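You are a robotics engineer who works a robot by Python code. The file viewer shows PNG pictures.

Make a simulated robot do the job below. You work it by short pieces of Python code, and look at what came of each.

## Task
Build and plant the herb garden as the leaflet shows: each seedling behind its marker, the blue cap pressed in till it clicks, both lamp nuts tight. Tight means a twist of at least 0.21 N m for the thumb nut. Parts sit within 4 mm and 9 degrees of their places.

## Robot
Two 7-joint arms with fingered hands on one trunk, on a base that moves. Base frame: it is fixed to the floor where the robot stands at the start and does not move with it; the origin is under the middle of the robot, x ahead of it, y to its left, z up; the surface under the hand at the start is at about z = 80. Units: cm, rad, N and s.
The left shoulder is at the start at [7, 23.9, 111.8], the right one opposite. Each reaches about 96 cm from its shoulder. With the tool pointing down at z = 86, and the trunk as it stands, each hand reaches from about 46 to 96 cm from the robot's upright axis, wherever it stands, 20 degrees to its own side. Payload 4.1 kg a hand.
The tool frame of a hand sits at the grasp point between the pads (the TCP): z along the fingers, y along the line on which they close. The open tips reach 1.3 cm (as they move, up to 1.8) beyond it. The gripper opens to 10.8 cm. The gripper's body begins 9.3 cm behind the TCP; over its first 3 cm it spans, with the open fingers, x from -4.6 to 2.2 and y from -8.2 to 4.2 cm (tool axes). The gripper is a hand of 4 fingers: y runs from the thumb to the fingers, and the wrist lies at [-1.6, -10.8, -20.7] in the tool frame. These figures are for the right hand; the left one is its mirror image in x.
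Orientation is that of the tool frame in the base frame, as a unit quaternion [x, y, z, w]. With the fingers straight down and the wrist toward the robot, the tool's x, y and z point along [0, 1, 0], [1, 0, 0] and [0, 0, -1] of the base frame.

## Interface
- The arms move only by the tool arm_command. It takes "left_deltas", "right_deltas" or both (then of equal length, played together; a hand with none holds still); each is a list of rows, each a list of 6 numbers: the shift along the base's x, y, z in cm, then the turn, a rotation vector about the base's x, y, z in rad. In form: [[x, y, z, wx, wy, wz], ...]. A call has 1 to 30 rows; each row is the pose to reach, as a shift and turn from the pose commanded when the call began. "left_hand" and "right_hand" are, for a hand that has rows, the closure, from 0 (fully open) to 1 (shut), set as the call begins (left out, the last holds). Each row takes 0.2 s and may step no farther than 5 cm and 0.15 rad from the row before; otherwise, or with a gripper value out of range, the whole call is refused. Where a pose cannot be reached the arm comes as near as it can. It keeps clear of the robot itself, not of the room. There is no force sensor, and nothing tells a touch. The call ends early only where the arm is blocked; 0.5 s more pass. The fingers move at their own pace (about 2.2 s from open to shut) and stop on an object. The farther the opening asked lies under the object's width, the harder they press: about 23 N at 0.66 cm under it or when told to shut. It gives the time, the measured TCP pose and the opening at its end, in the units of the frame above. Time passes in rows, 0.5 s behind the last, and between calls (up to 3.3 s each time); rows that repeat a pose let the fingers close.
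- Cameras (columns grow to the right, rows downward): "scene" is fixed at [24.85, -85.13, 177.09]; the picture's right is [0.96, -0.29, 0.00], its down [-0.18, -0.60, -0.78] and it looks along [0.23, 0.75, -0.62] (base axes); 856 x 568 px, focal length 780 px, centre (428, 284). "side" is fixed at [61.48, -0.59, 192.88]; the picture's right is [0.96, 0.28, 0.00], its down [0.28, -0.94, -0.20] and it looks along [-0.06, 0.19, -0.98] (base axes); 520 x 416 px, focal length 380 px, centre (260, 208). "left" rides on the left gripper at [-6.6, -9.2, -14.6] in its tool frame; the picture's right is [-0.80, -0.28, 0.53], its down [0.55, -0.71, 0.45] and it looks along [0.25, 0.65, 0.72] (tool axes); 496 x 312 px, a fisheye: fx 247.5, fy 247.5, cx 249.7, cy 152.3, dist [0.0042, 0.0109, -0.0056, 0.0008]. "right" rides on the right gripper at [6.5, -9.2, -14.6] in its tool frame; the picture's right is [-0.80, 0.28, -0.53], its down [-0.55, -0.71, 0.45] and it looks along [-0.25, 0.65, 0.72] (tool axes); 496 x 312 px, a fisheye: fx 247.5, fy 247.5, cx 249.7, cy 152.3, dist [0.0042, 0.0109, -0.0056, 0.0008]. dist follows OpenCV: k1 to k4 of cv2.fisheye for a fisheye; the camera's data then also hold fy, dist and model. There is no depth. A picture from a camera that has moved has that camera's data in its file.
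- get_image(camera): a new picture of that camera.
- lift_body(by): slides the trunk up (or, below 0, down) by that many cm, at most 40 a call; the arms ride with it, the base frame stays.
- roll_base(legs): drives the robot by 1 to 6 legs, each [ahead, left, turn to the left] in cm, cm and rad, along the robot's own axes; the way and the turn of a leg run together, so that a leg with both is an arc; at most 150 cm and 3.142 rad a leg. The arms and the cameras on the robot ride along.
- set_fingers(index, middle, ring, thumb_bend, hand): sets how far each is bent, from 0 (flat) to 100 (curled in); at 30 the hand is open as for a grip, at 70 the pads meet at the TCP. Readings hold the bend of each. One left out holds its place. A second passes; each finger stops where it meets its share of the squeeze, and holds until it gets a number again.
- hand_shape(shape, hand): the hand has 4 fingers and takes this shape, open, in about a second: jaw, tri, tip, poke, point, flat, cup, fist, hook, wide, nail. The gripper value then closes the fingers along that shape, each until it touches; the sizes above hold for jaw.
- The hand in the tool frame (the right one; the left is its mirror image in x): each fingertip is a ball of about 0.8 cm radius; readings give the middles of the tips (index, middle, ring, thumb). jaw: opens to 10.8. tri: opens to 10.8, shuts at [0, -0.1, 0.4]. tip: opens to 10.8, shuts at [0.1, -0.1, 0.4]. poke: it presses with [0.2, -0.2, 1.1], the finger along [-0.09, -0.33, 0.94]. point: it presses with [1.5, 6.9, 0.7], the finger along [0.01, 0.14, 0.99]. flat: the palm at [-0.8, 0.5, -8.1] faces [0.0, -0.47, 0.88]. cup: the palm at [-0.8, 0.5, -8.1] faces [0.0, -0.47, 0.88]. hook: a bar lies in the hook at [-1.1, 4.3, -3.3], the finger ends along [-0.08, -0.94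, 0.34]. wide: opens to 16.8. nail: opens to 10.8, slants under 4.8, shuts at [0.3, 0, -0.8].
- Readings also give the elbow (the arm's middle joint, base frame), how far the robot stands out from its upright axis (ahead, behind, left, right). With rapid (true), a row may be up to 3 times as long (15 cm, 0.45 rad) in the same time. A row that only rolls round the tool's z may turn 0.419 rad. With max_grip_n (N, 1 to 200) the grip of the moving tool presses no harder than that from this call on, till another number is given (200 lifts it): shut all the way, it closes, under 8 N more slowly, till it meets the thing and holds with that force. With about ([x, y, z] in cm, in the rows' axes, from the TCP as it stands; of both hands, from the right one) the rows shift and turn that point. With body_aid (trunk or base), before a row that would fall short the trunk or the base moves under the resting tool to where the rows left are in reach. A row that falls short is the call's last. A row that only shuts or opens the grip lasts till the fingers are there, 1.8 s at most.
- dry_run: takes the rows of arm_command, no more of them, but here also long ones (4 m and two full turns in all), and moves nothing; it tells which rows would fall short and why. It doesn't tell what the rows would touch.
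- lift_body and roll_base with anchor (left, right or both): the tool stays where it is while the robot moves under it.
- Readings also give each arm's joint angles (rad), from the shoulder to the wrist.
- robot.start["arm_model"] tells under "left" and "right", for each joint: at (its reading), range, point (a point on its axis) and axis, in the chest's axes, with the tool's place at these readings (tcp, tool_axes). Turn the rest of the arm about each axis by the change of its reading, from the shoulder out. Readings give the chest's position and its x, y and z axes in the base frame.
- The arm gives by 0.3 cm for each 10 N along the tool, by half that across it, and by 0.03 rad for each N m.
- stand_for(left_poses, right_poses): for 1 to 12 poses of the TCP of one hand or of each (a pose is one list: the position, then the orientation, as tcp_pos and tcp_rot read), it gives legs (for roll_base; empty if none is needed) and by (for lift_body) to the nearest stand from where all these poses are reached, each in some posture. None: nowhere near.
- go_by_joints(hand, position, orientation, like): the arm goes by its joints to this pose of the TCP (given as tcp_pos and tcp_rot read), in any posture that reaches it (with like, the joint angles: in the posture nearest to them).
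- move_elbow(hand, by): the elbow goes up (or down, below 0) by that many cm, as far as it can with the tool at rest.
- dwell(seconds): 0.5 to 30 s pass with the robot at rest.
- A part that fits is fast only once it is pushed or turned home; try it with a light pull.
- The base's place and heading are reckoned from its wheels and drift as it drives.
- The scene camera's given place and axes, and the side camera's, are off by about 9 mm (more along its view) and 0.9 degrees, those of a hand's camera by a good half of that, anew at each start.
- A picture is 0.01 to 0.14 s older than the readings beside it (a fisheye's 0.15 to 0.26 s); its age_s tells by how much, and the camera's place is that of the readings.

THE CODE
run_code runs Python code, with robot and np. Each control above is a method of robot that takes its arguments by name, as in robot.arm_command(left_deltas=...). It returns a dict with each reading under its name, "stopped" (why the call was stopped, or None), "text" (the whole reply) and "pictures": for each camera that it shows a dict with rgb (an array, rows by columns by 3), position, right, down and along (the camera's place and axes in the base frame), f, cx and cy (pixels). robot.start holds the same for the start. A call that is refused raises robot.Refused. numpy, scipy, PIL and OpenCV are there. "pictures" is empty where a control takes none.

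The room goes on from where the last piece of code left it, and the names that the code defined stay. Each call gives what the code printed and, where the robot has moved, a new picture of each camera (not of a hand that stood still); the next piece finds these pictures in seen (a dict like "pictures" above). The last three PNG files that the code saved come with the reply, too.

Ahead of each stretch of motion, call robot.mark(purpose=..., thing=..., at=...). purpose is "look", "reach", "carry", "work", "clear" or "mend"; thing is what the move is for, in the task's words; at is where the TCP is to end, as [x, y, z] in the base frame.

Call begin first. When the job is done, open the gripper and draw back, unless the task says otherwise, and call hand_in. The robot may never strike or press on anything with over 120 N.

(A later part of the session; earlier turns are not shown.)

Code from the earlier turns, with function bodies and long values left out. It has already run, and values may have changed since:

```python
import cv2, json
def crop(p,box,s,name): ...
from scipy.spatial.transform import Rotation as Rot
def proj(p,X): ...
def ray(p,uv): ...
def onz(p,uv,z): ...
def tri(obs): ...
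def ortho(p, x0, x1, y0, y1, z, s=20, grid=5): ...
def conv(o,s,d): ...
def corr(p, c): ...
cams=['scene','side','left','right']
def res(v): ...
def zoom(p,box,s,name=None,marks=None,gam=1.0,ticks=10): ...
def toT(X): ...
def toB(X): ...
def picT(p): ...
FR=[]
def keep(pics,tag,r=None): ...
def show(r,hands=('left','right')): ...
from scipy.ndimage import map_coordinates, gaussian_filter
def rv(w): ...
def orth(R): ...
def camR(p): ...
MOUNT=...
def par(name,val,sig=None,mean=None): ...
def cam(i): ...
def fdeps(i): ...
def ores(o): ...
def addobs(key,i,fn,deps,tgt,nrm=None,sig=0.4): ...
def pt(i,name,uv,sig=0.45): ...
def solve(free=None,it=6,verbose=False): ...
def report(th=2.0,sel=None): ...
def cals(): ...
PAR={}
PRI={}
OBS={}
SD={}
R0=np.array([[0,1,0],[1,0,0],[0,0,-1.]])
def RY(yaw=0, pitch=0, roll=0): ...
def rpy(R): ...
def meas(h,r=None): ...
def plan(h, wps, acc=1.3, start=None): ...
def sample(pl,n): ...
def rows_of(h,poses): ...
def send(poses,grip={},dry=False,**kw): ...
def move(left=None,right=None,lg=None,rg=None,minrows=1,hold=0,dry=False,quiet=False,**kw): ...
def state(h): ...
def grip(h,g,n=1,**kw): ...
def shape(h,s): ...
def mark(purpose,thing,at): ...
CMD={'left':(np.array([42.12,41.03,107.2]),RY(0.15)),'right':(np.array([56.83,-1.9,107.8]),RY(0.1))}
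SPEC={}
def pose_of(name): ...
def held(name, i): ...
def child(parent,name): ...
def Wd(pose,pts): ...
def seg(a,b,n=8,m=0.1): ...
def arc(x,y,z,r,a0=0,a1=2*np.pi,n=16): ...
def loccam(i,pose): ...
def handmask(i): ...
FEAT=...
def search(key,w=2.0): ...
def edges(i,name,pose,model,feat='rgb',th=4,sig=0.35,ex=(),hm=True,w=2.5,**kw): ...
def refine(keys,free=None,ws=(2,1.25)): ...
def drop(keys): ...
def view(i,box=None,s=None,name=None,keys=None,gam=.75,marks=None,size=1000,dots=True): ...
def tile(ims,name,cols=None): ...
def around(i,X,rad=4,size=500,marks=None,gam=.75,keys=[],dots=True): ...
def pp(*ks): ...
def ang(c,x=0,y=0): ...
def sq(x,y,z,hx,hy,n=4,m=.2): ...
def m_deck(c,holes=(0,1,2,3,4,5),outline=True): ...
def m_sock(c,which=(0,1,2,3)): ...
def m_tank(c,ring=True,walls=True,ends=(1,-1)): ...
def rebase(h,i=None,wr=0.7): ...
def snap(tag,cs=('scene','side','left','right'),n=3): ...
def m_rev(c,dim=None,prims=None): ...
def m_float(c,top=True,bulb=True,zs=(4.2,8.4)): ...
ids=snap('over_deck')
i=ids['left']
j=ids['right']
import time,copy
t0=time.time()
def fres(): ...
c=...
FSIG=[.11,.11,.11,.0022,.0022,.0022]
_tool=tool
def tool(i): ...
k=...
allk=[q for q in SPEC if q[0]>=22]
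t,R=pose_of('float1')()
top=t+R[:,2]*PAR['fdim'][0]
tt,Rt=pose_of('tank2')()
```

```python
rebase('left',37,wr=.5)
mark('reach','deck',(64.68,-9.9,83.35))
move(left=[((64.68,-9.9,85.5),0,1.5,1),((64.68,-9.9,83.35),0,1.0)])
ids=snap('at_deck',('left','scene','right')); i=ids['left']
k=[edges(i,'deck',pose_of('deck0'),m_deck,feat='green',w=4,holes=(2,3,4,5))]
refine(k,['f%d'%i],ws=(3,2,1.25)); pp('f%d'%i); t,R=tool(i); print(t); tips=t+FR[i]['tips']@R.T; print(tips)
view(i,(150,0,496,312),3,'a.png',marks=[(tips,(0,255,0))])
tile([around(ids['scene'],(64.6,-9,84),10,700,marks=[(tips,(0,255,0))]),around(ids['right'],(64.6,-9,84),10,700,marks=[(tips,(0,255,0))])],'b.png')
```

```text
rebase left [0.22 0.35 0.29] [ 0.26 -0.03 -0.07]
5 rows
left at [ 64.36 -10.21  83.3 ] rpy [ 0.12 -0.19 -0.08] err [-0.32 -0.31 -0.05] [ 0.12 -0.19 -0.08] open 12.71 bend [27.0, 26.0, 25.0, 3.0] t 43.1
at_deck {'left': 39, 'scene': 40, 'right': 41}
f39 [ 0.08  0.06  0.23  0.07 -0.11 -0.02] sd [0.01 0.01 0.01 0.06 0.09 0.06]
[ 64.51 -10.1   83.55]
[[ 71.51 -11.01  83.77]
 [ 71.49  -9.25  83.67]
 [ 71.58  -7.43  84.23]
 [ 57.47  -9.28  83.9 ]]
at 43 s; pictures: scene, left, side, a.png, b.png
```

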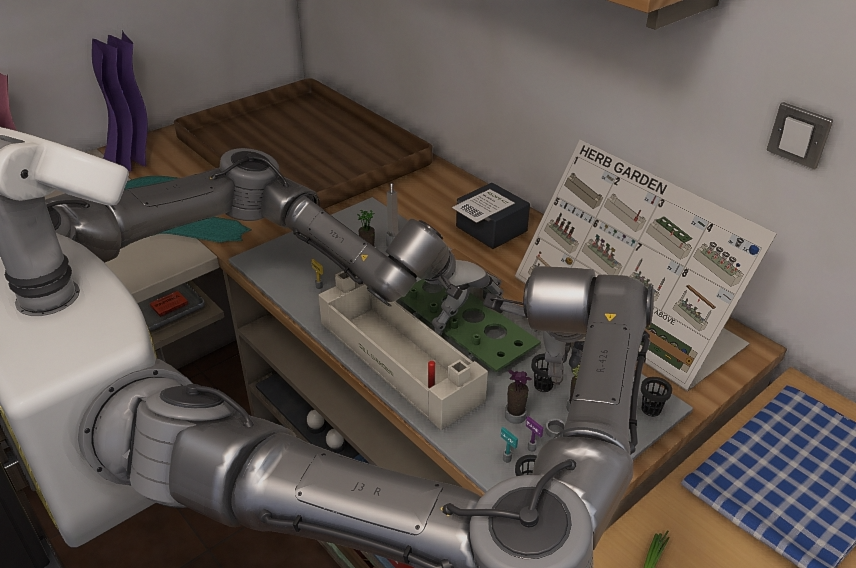

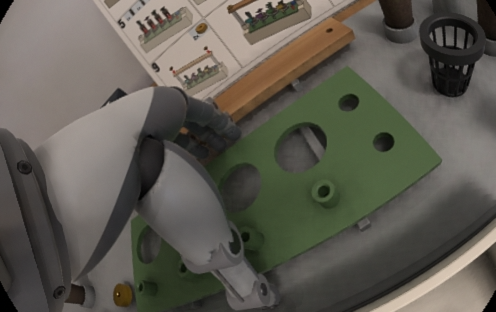

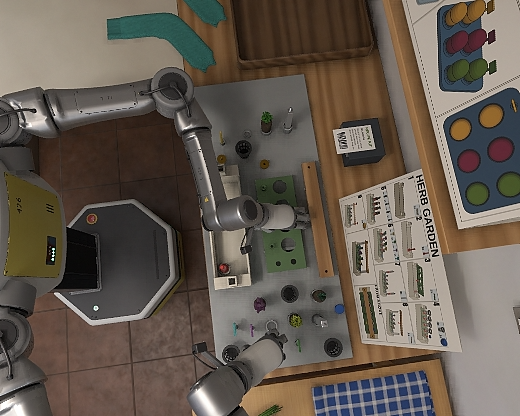

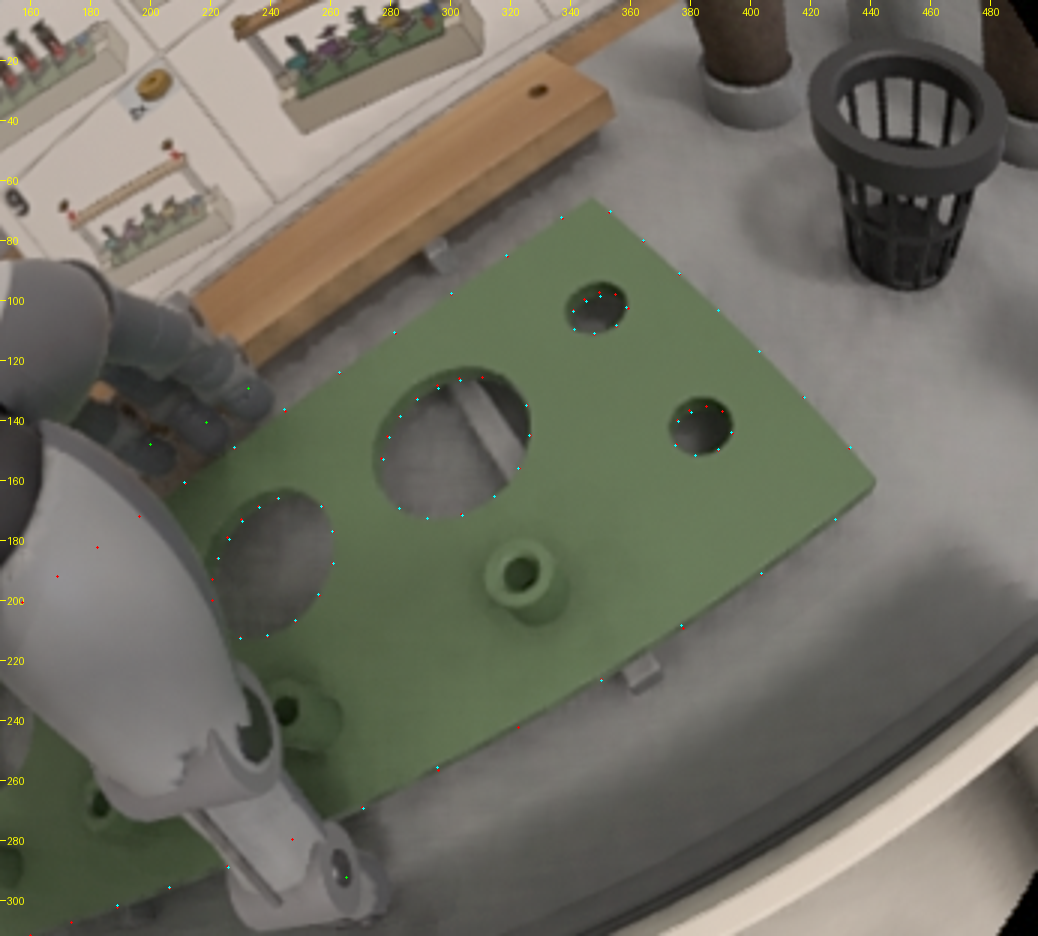

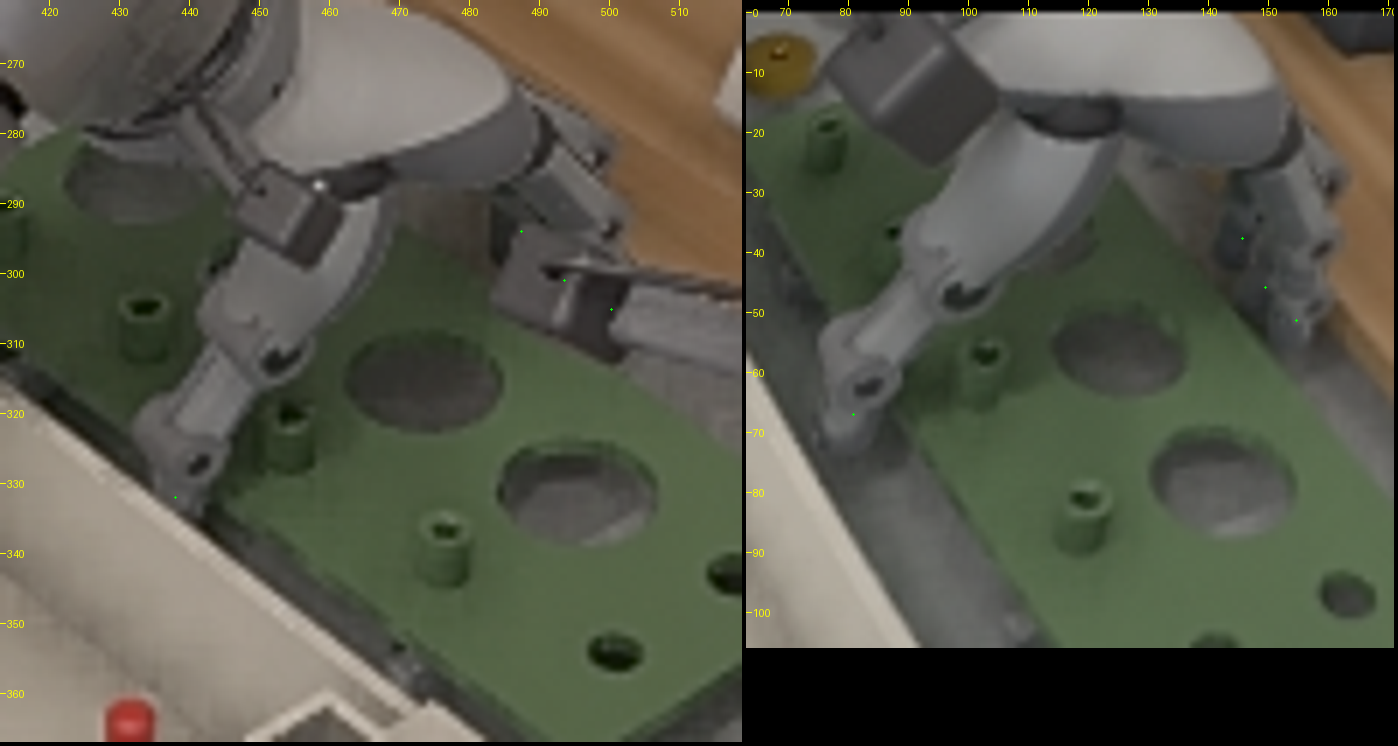

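```python
CMD['left']=(tool(39)[0].copy(),CMD['left'][1]); c=CMD['left'][0]
move(left=[(c+[.1,0,-.25],None,.3)],quiet=True)
grip('left',1.0,max_grip_n=200)
mark('carry','deck',c+[.1,0,3])
move(left=[(c+[.1,0,3],None,1.0)])
ids=snap('deck_up',('left','scene','right')); i=ids['left']
par('deckH',[0,1.3,0,0,0,0],[1,1,1,.1,.1,.1]); 
k=[edges(i,'deckH',held('deckH',i),m_deck,feat='green',w=4,holes=(2,3,4,5))]
refine(k,['deckH'],ws=(4,3,2,1.25)); pp('deckH')
view(i,(100,0,496,312),3,'a.png')
tile([around(ids['scene'],(64.6,-9,86),16,700),around(ids['right'],(64.6,-9,86),14,700)],'b.png')
```

```text
left at [ 64.46 -10.09  83.04] rpy [ 0.    0.   -0.08] err [-0.15  0.01 -0.26] [-0.    0.   -0.08] open 10.67 bend [30.0, 30.0, 30.0, 34.0] t 45.2
  tips [[-0.89, 6.26, 0.21], [0.89, 6.27, 0.31], [2.71, 6.31, -0.04], [0.64, -6.02, 0.16]]
4 rows
left at [ 64.42 -10.03  86.29] rpy [-0.03 -0.16 -0.08] err [-0.19  0.08 -0.26] [-0.03 -0.16 -0.08] open 10.68 bend [30.0, 30.0, 30.0, 34.0] t 46.5
deck_up {'left': 42, 'scene': 43, 'right': 44}
deckH [-0.06  1.32  0.2   0.17  0.12 -0.12] sd [0.01 0.01 0.01 0.08 0.17 0.06]
at 47 s; pictures: scene, left, side, a.png, b.png
```

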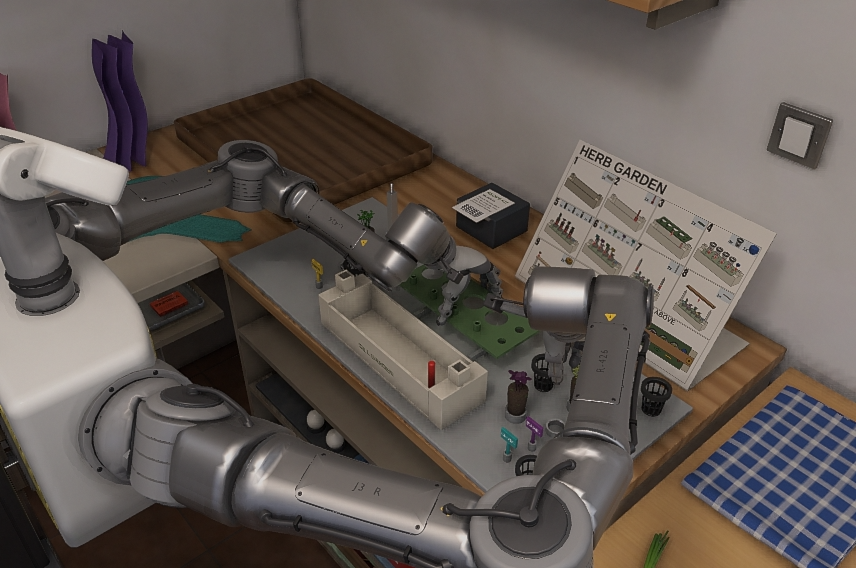

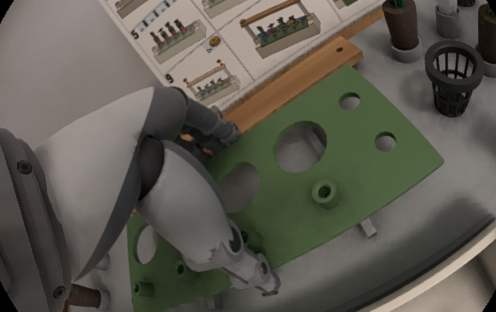

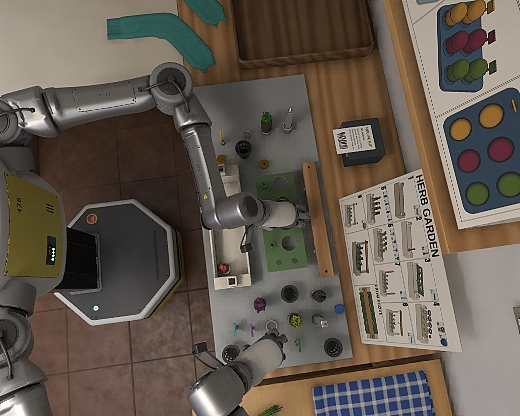

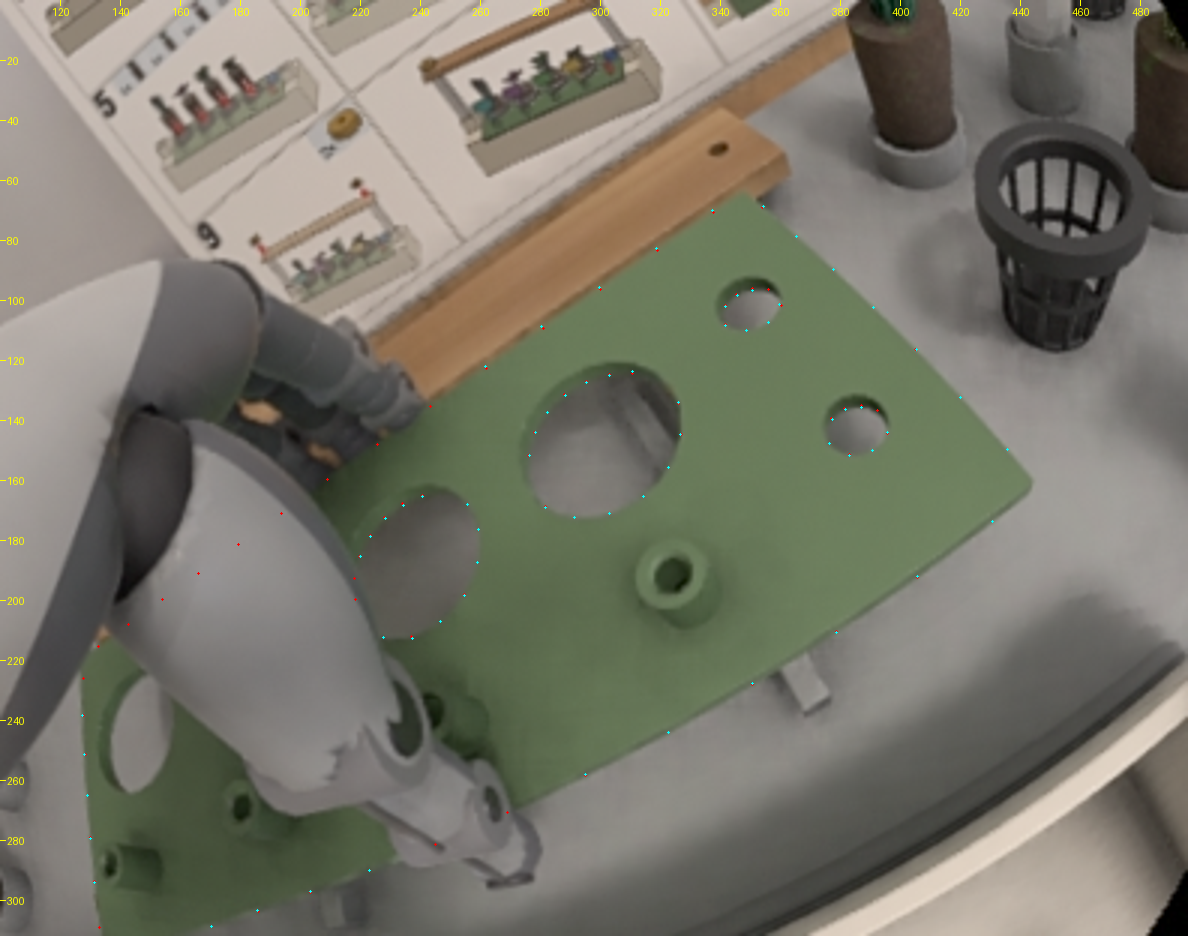

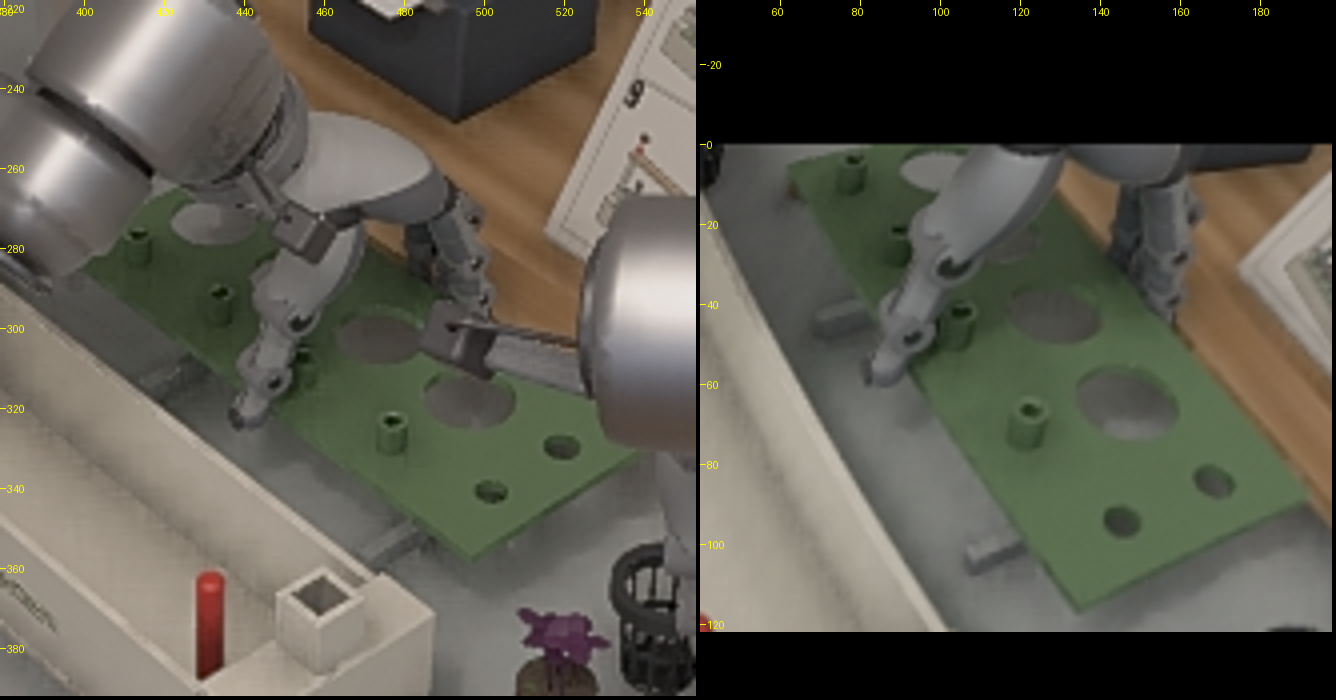

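```python
def tcp_for(hn,objt,objR):
    v=PAR[hn]; Ro=rv([v[3],v[4],0])@rv([0,0,v[5]]); Ru=objR@Ro.T
    return np.asarray(objt)-Ru@v[:3],Ru@R0
tt,Rt=pose_of('tank2')(); yawT=PAR['tank2'][5]
p,R=tcp_for('deckH',tt+[0,0,6.96],rv([0,0,yawT])); print(p,rpy(R))
c=CMD['left'][0]
mark('carry','deck',p)
move(left=[((*c[:2],93.6),None,3,3),((*p[:2],93.6),R,3.5,1.2),((*p[:2],91.5),R,1.2)])
ids=snap('deck_over'); i=ids['left']; j=ids['right']
tile([zoom(cam(i),(200,0,496,312),3,gam=.75),zoom(cam(j),(0,0,150,230),4,gam=.7)],'a.png')
tile([around(ids['scene'],(49,-12,89),16,900)],'b.png')
```

```text
[49.29 -9.55 87.9 ] [-0.17 -0.12 -0.39]
11 rows
left at [49.1  -9.5  91.28] rpy [-0.03 -0.16 -0.08] err [-0.19  0.05 -0.22] [ 0.13 -0.04  0.31] open 10.57 bend [30.0, 30.0, 30.0, 34.0] t 49.2
deck_over {'scene': 45, 'side': 46, 'left': 47, 'right': 48}
at 49 s; pictures: scene, left, side, a.png, b.png
```

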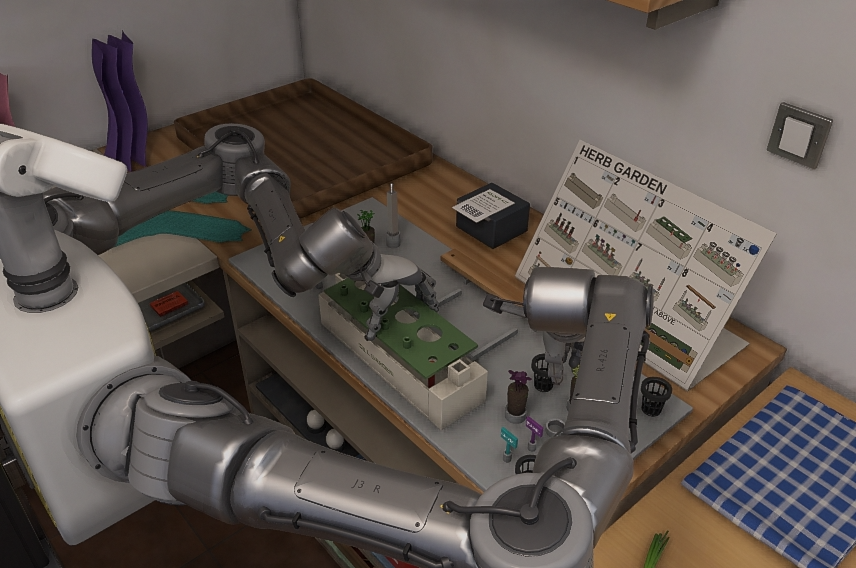

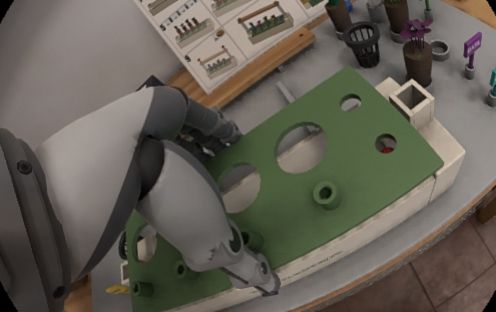

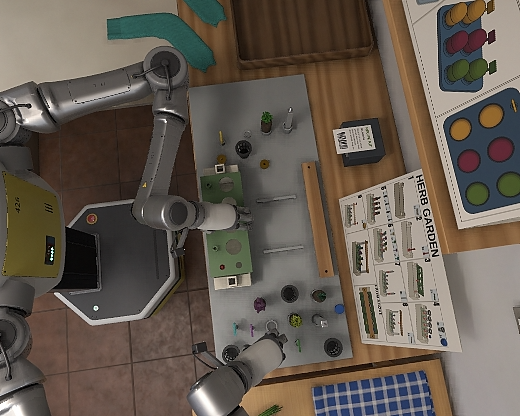

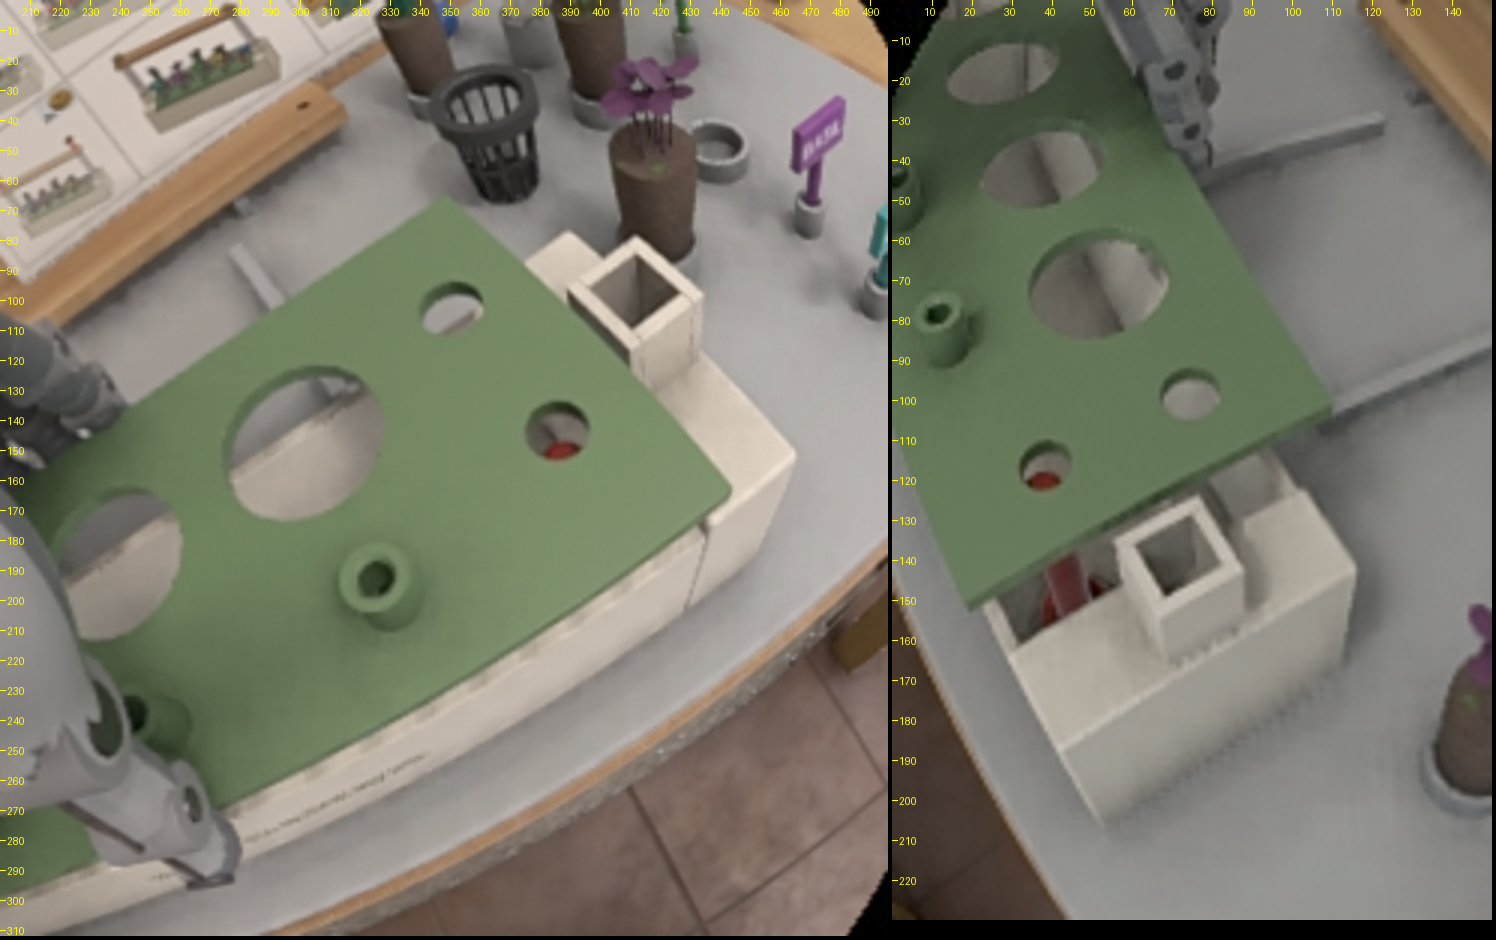

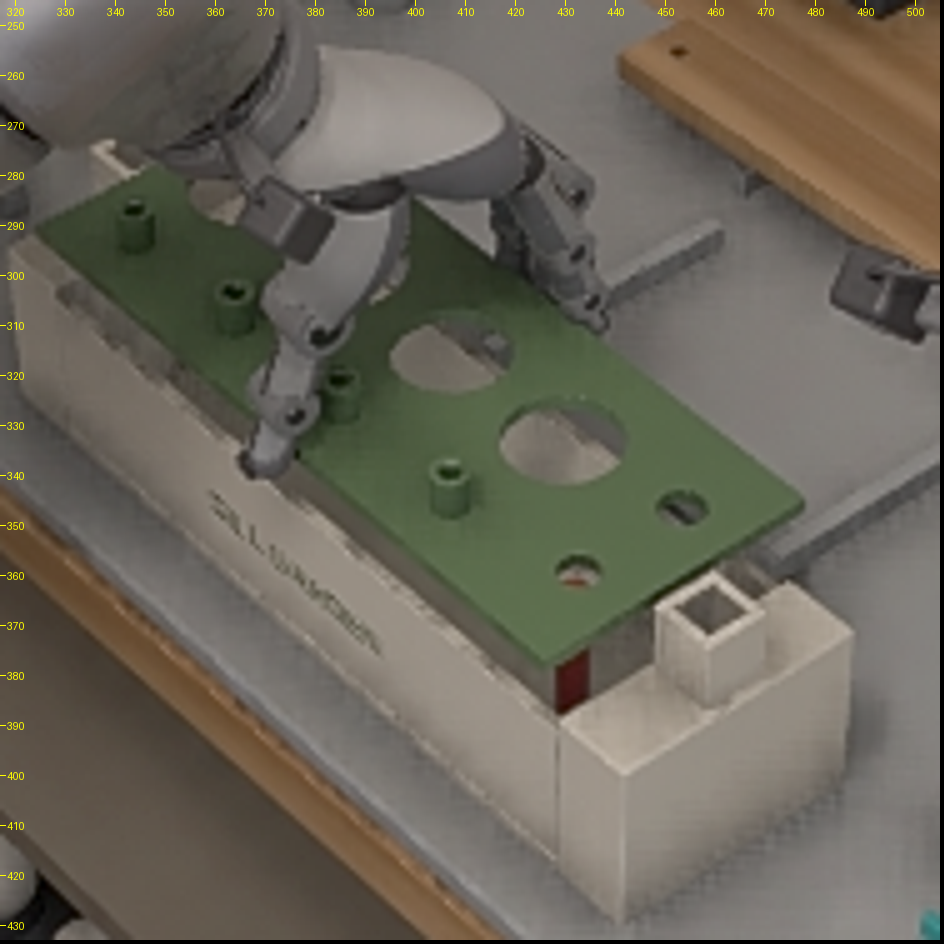

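```python
def colmask(i,feat='green',th=25,dil=5):
    a=FEAT[feat](FR[i]['rgb'].astype('f4'))[...,0]
    return cv2.dilate((gaussian_filter(a,.6)>th).astype('u1'),np.ones((dil,dil)))
_search=search
def search(key,w=2.0):
    s=SPEC[key]; f=FR[s['i']]
    if s.get('mask') is None: return _search(key,w)
    hm=s['hm']; old=handmask(s['i']); f['mask']=(old*hm)|s['mask']; s['hm']=True
    try: return _search(key,w)
    finally: f['mask']=old; s['hm']=hm
def edges(i,name,pose,model,feat='rgb',th=4,sig=0.35,ex=(),hm=True,w=2.5,mask=None,**kw):
    curves,deps=model(loccam(i,pose),**kw)
    SPEC[(i,name)]=dict(i=i,pose=pose,curves=curves,deps=deps,feat=feat,th=th,sig=sig,ex=ex,hm=hm,mask=mask); search((i,name),w); return (i,name)
def rel(pa,pb):   # pose pa in the frame of pb
    t,R=pa(); u,S=pb(); return (t-u)@S,Rot.from_matrix(S.T@R).as_euler('xyz',degrees=True)
i,j,s=47,48,45; ph=held('deckH',i); T2=pose_of('tank2')
par('deckH2',PAR['deckH'],[.3,.3,.3,.02,.02,.02]); ph=held('deckH2',i)
kt=[edges(i,'tank',T2,m_tank,ring=False,w=3,ends=(-1,),mask=colmask(i)),edges(j,'tank',T2,m_tank,ring=False,w=2,ends=(-1,),walls=False,mask=colmask(j))]
refine(kt,['f%d'%i,'f%d'%j])
kd=[edges(i,'deckH',ph,m_deck,feat='green',w=2.5,holes=(2,3,4,5)),edges(j,'deckH',ph,m_deck,feat='green',w=3,holes=(1,2,3,4,5),ex=[(55,0,85,45)]),edges(s,'deckH',ph,m_deck,feat='green',w=2,holes=(2,3,4,5),sig=.5,ex=[(350,260,445,315),(362,315,385,345)])]
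print(refine(kt+kd,['f%d'%i,'f%d'%j,'deckH2'])); pp('deckH2','f%d'%i,'f%d'%j); print('deck in tank',rel(ph,T2),tool(i)[0])
view(i,(100,0,496,312),3,'a.png'); tile([view(j,(0,0,150,230),4),view(s,size=800)],'b.png')
```

```text
1.0125639497016095
deckH2 [-0.1   1.32  0.17  0.93 -0.26 -0.05] sd [0.01 0.01 0.01 0.07 0.13 0.06]
f47 [ 0.22 -0.01  0.02 -0.26 -0.4  -0.06] sd [0.01 0.01 0.02 0.08 0.08 0.05]
f48 [ 0.15  0.18 -0.06 -0.12 -0.11  0.14] sd [0.03 0.02 0.05 0.08 0.11 0.07]
deck in tank (array([ 0.11, -0.03, 10.32]), array([ 0.78, -0.59,  0.38])) [49.42 -9.56 91.3 ]
at 49 s; pictures: a.png, b.png
```

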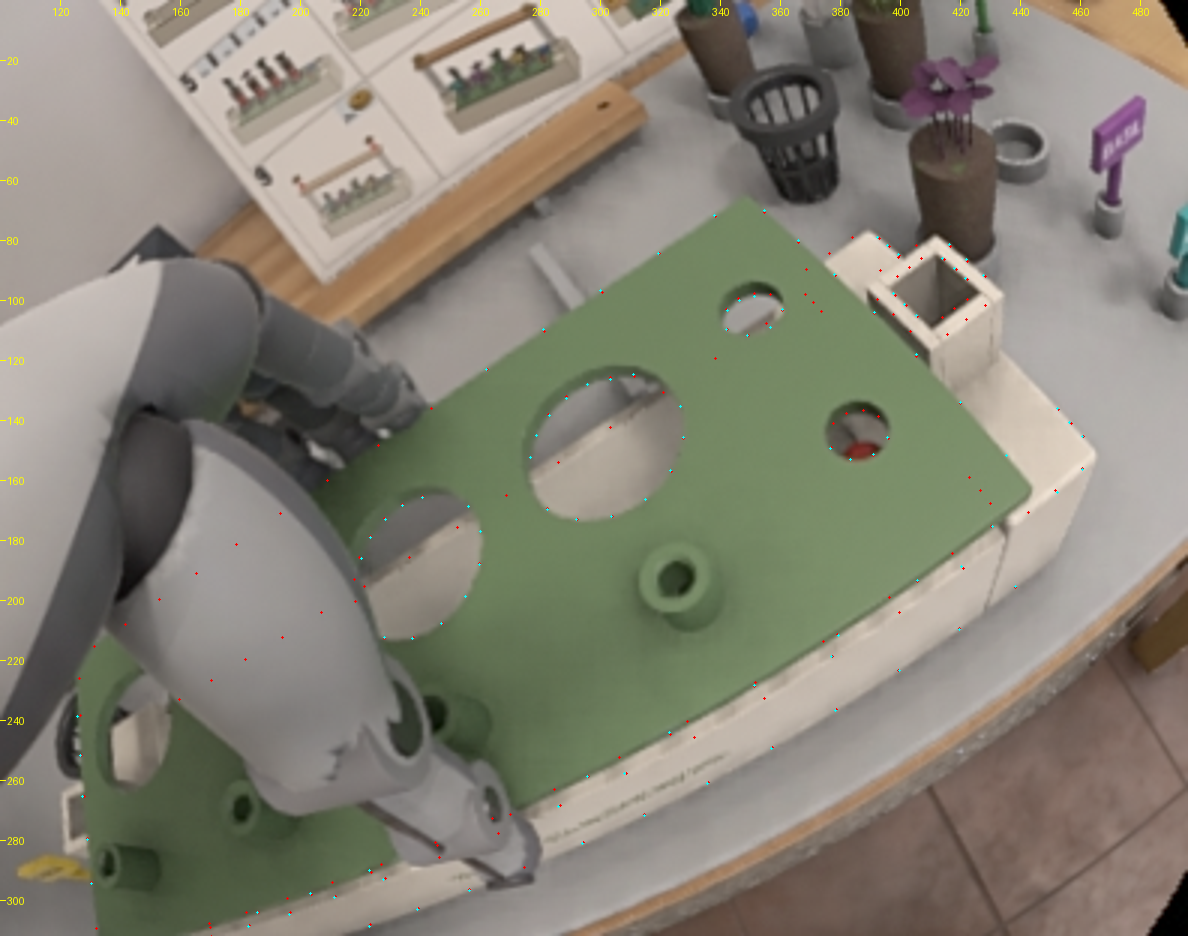

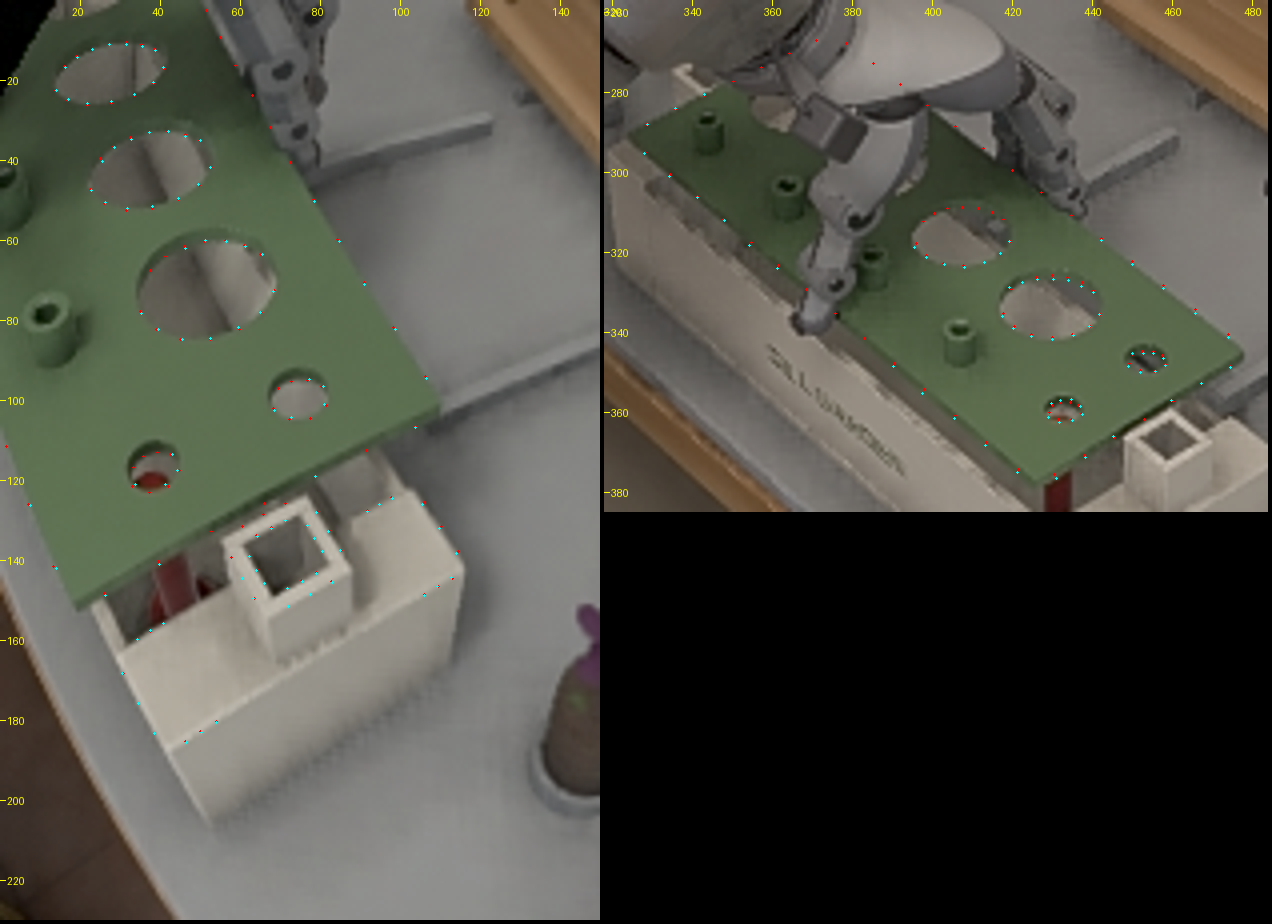

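```python
def mpts(i,name,pose,fn,deps,uv,sig=.4):
    addobs((i,name),i,lambda:Wd(pose,fn()),pose.deps+deps,uv,None,sig)
def sockc(e,k=8):
    d=PAR['tdim']; h=d[k]; y=e*d[6]; return [[h,y+h,d[9]],[h,y-h,d[9]],[-h,y-h,d[9]],[-h,y+h,d[9]]]
print(proj(cam(i),Wd(T2,sockc(-1))),proj(cam(i),Wd(T2,sockc(-1,7))))
mpts(i,'sc',T2,lambda:sockc(-1)+sockc(-1,7),['tdim'],[(395,96.7),(411.7,84),(428,98),(410.7,110.7),(389,96.3),(411.7,78.7),(434,98.3),(410.7,116.3)],.3)
OBS.pop((i,'tank')); fr=['f%d'%i,'f%d'%j,'deckH2']
solve(fr); search((i,'tank'),1.5)
print(refine(kt+kd,fr,ws=(1.25,1))); pp(*fr); print('deck in tank',rel(ph,T2),tool(i)[0])
view(i,(330,50,480,210),6,'a.png')
```

```text
[[394.93  95.01]
 [411.17  83.46]
 [426.43  96.79]
 [409.71 109.14]] [[387.16  94.68]
 [411.37  77.62]
 [434.39  97.34]
 [409.13 116.2 ]]
1.1399842562754654
f47 [ 0.24  0.02  0.07 -0.39 -0.28  0.05] sd [0.01 0.01 0.02 0.08 0.07 0.04]
f48 [ 0.14  0.15 -0.01 -0.11 -0.14  0.1 ] sd [0.03 0.02 0.05 0.08 0.11 0.06]
deckH2 [-0.1   1.31  0.16  1.   -0.26 -0.06] sd [0.01 0.01 0.01 0.07 0.14 0.06]
deck in tank (array([ 0.13, -0.01, 10.36]), array([ 0.73, -0.47,  0.48])) [49.43 -9.53 91.34]
at 49 s; pictures: a.png
```

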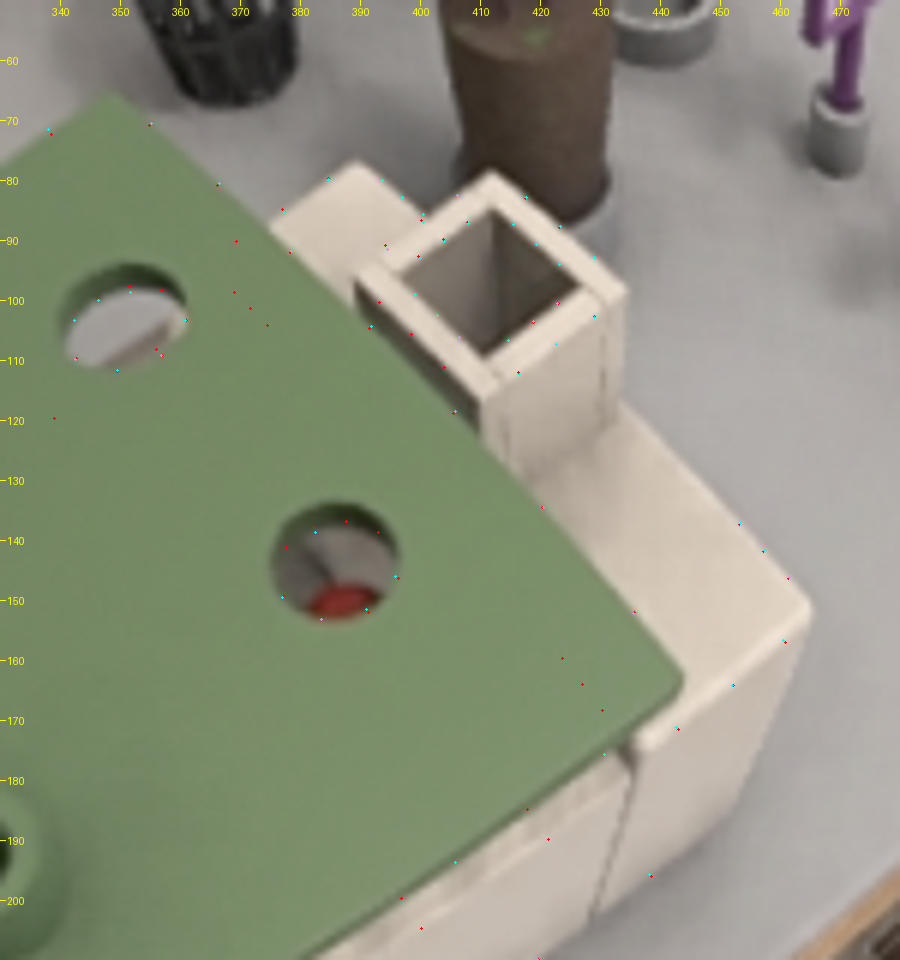

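```python
def want(h,i,ph,objt,objR=None):
    # command pose that brings the held thing (pose ph, seen in frame i) to objt, objR
    t,R=tool(i); ot,oR=ph(); D=np.eye(3) if objR is None else objR@oR.T
    tn=np.asarray(objt,float)+D@(t-ot); c,Rc=CMD[h]
    return c+tn-t,D@Rc
def inT(x,y,z,T=None):
    return Wd(T or T2,[x,y,z])
p,R=want('left',i,ph,inT(-.03,0,9.9),T2()[1]); print(p-CMD['left'][0],rpy(R))
move(left=[(p,R,.4,.1),(p-[0,0,1.8],R,.6)])
ids=snap('deck_low'); i=ids['left']; j=ids['right']; s=ids['scene']
par('deckH3',PAR['deckH2'],[.3,.3,.3,.02,.02,.02]); ph=held('deckH3',i)
tool(i); PAR['f%d'%i][:]=PAR['f47']; tool(j); PAR['f%d'%j][:]=PAR['f48']
kt=[edges(i,'tank',T2,m_tank,ring=False,w=2.5,ends=(-1,),walls=False,mask=colmask(i)),edges(j,'tank',T2,m_tank,ring=False,w=2,ends=(-1,),walls=False,mask=colmask(j))]
refine(kt,['f%d'%i,'f%d'%j])
kd=[edges(i,'deckH',ph,m_deck,feat='green',w=2.5,holes=(2,3,4)),edges(j,'deckH',ph,m_deck,feat='green',w=3,holes=(1,2,3,4),ex=[(55,0,85,55),(55,120,90,150)]),edges(s,'deckH',ph,m_deck,feat='green',w=2,holes=(2,3,4),sig=.5,ex=[(330,260,445,322),(362,315,388,355),(445,355,470,385)])]
fr=['f%d'%i,'f%d'%j,'deckH3']; print(refine(kt+kd,fr)); pp(*fr); print('deck in tank',rel(ph,T2),tool(i)[0])
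view(i,(250,40,490,260),4,'a.png'); tile([view(j,(0,0,150,230),4),view(s,size=800)],'b.png')
```

```text
[-0.17  0.01 -0.44] [-0.9   0.34 -0.87]
5 rows
left at [49.06 -9.58 88.8 ] rpy [-1.02  0.29 -0.49] err [-0.06 -0.04 -0.46] [-0.12 -0.04  0.38] open 10.56 bend [30.0, 30.0, 30.0, 36.0] t 50.7
deck_low {'scene': 49, 'side': 50, 'left': 51, 'right': 52}
0.7655456942854415
f51 [ 0.09  0.02  0.12 -0.15 -0.1  -0.04] sd [0.02 0.01 0.02 0.08 0.1  0.07]
f52 [ 0.05  0.11 -0.06 -0.06 -0.03  0.16] sd [0.03 0.02 0.05 0.08 0.11 0.07]
deckH3 [-0.1   1.3   0.17  0.81 -0.17 -0.18] sd [0.01 0.01 0.01 0.07 0.14 0.06]
deck in tank (array([-0.16,  0.03,  8.02]), array([-0.25,  0.21, -0.22])) [49.14 -9.48 89.01]
at 51 s; pictures: scene, left, side, a.png, b.png
```

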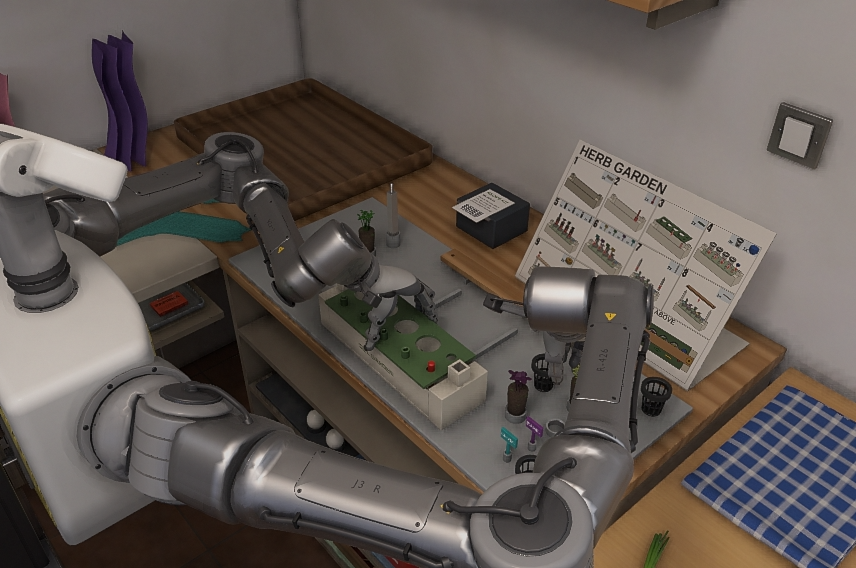

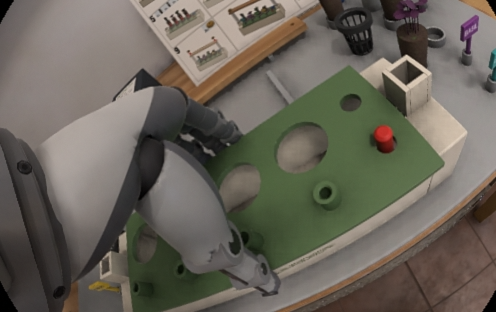

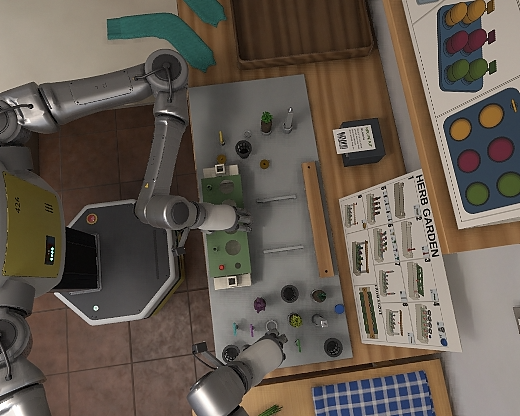

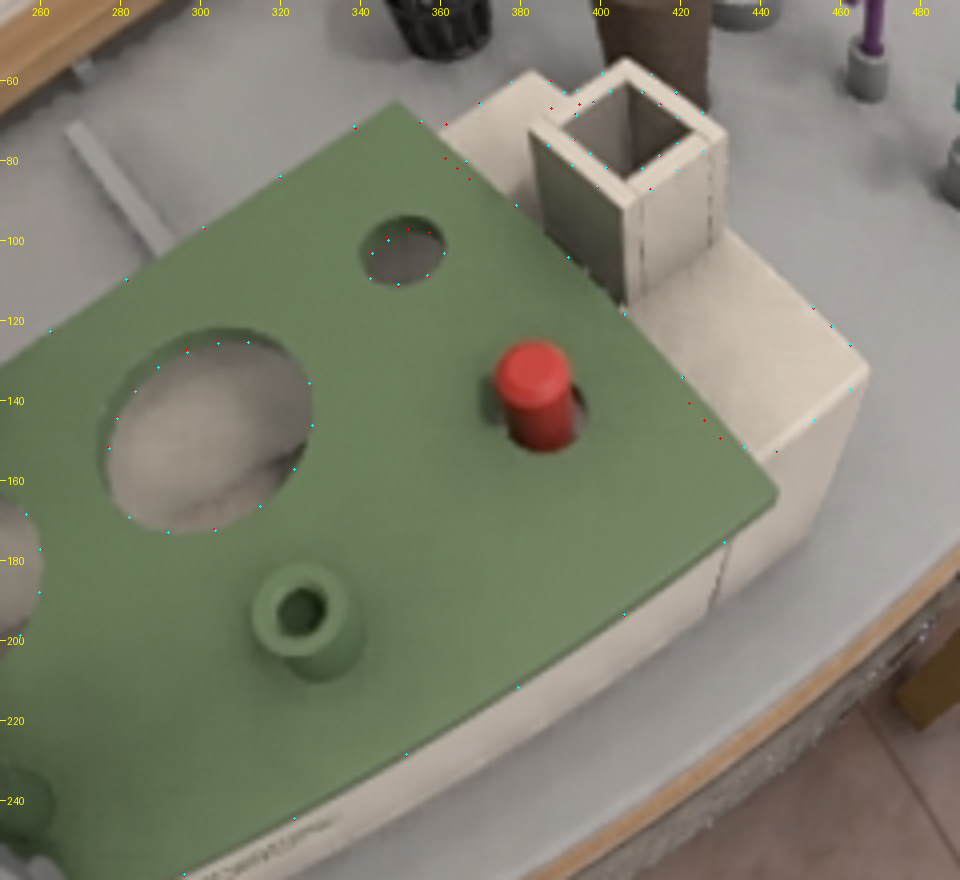

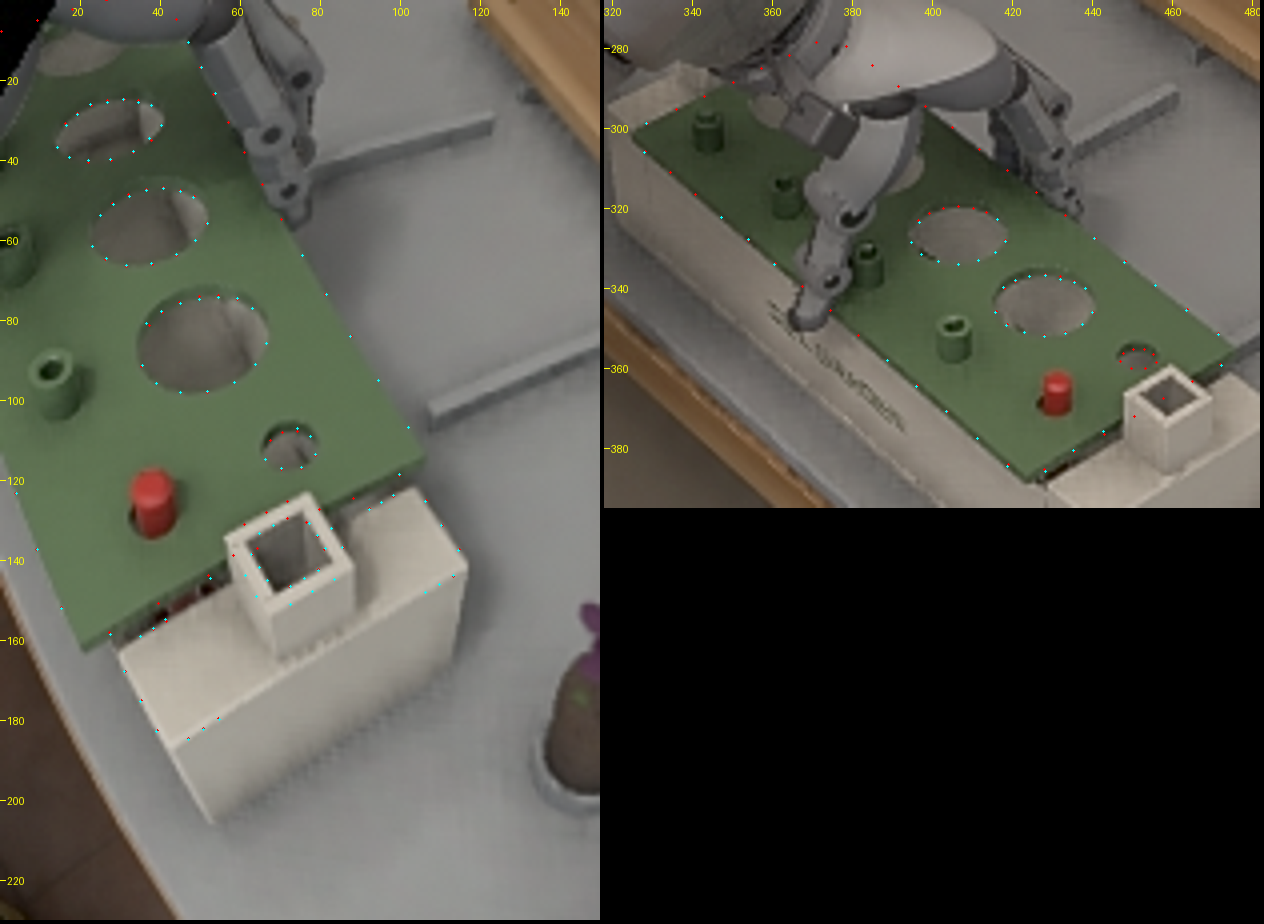

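```python
p,R=want('left',i,ph,inT(-.02,0,7.9),T2()[1])
move(left=[(p,R,.3,.05),(p-[0,0,1.0],R,.35)])
ids=snap('deck_on'); i=ids['left']; j=ids['right']; s=ids['scene']
par('deckH4',PAR['deckH3'],[.3,.3,.3,.02,.02,.02]); ph=held('deckH4',i)
tool(i); PAR['f%d'%i][:]=PAR['f51']; tool(j); PAR['f%d'%j][:]=PAR['f52']
kt=[edges(i,'tank',T2,m_tank,ring=False,w=2.5,ends=(-1,),walls=False,mask=colmask(i)),edges(j,'tank',T2,m_tank,ring=False,w=2,ends=(-1,),walls=False,mask=colmask(j))]
refine(kt,['f%d'%i,'f%d'%j])
kd=[edges(i,'deckH',ph,m_deck,feat='green',w=2.5,holes=(2,3,4)),edges(j,'deckH',ph,m_deck,feat='green',w=3,holes=(1,2,3,4),ex=[(45,0,85,60),(55,120,90,150)]),edges(s,'deckH',ph,m_deck,feat='green',w=2,holes=(2,3),sig=.5,ex=[(330,260,445,325),(362,315,388,358),(445,355,470,385)])]
fr=['f%d'%i,'f%d'%j,'deckH4']; print(refine(kt+kd,fr)); pp(*fr); print('deck in tank',rel(ph,T2),tool(i)[0])
tile([view(i,(250,20,490,260),3),view(j,(0,30,150,230),4)],'b.png')
```

```text
4 rows
left at [49.15 -9.44 88.13] rpy [-0.63  0.13 -0.59] err [-0.12  0.14 -0.01] [ 0.01 -0.    0.06] open 10.61 bend [31.0, 30.0, 30.0, 35.0] t 52.0
deck_on {'scene': 53, 'side': 54, 'left': 55, 'right': 56}
0.890188498804523
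f55 [ 0.19  0.02  0.05 -0.03 -0.18 -0.1 ] sd [0.02 0.01 0.02 0.08 0.09 0.07]
f56 [ 0.04  0.09 -0.02  0.01 -0.02  0.12] sd [0.03 0.02 0.06 0.08 0.11 0.08]
deckH4 [-0.13  1.31  0.2   0.12  0.4  -0.44] sd [0.01 0.01 0.01 0.07 0.14 0.06]
deck in tank (array([-0.02, -0.01,  7.18]), array([-0.43,  0.62, -0.61])) [49.32 -9.54 88.12]
at 52 s; pictures: scene, left, side, b.png
```

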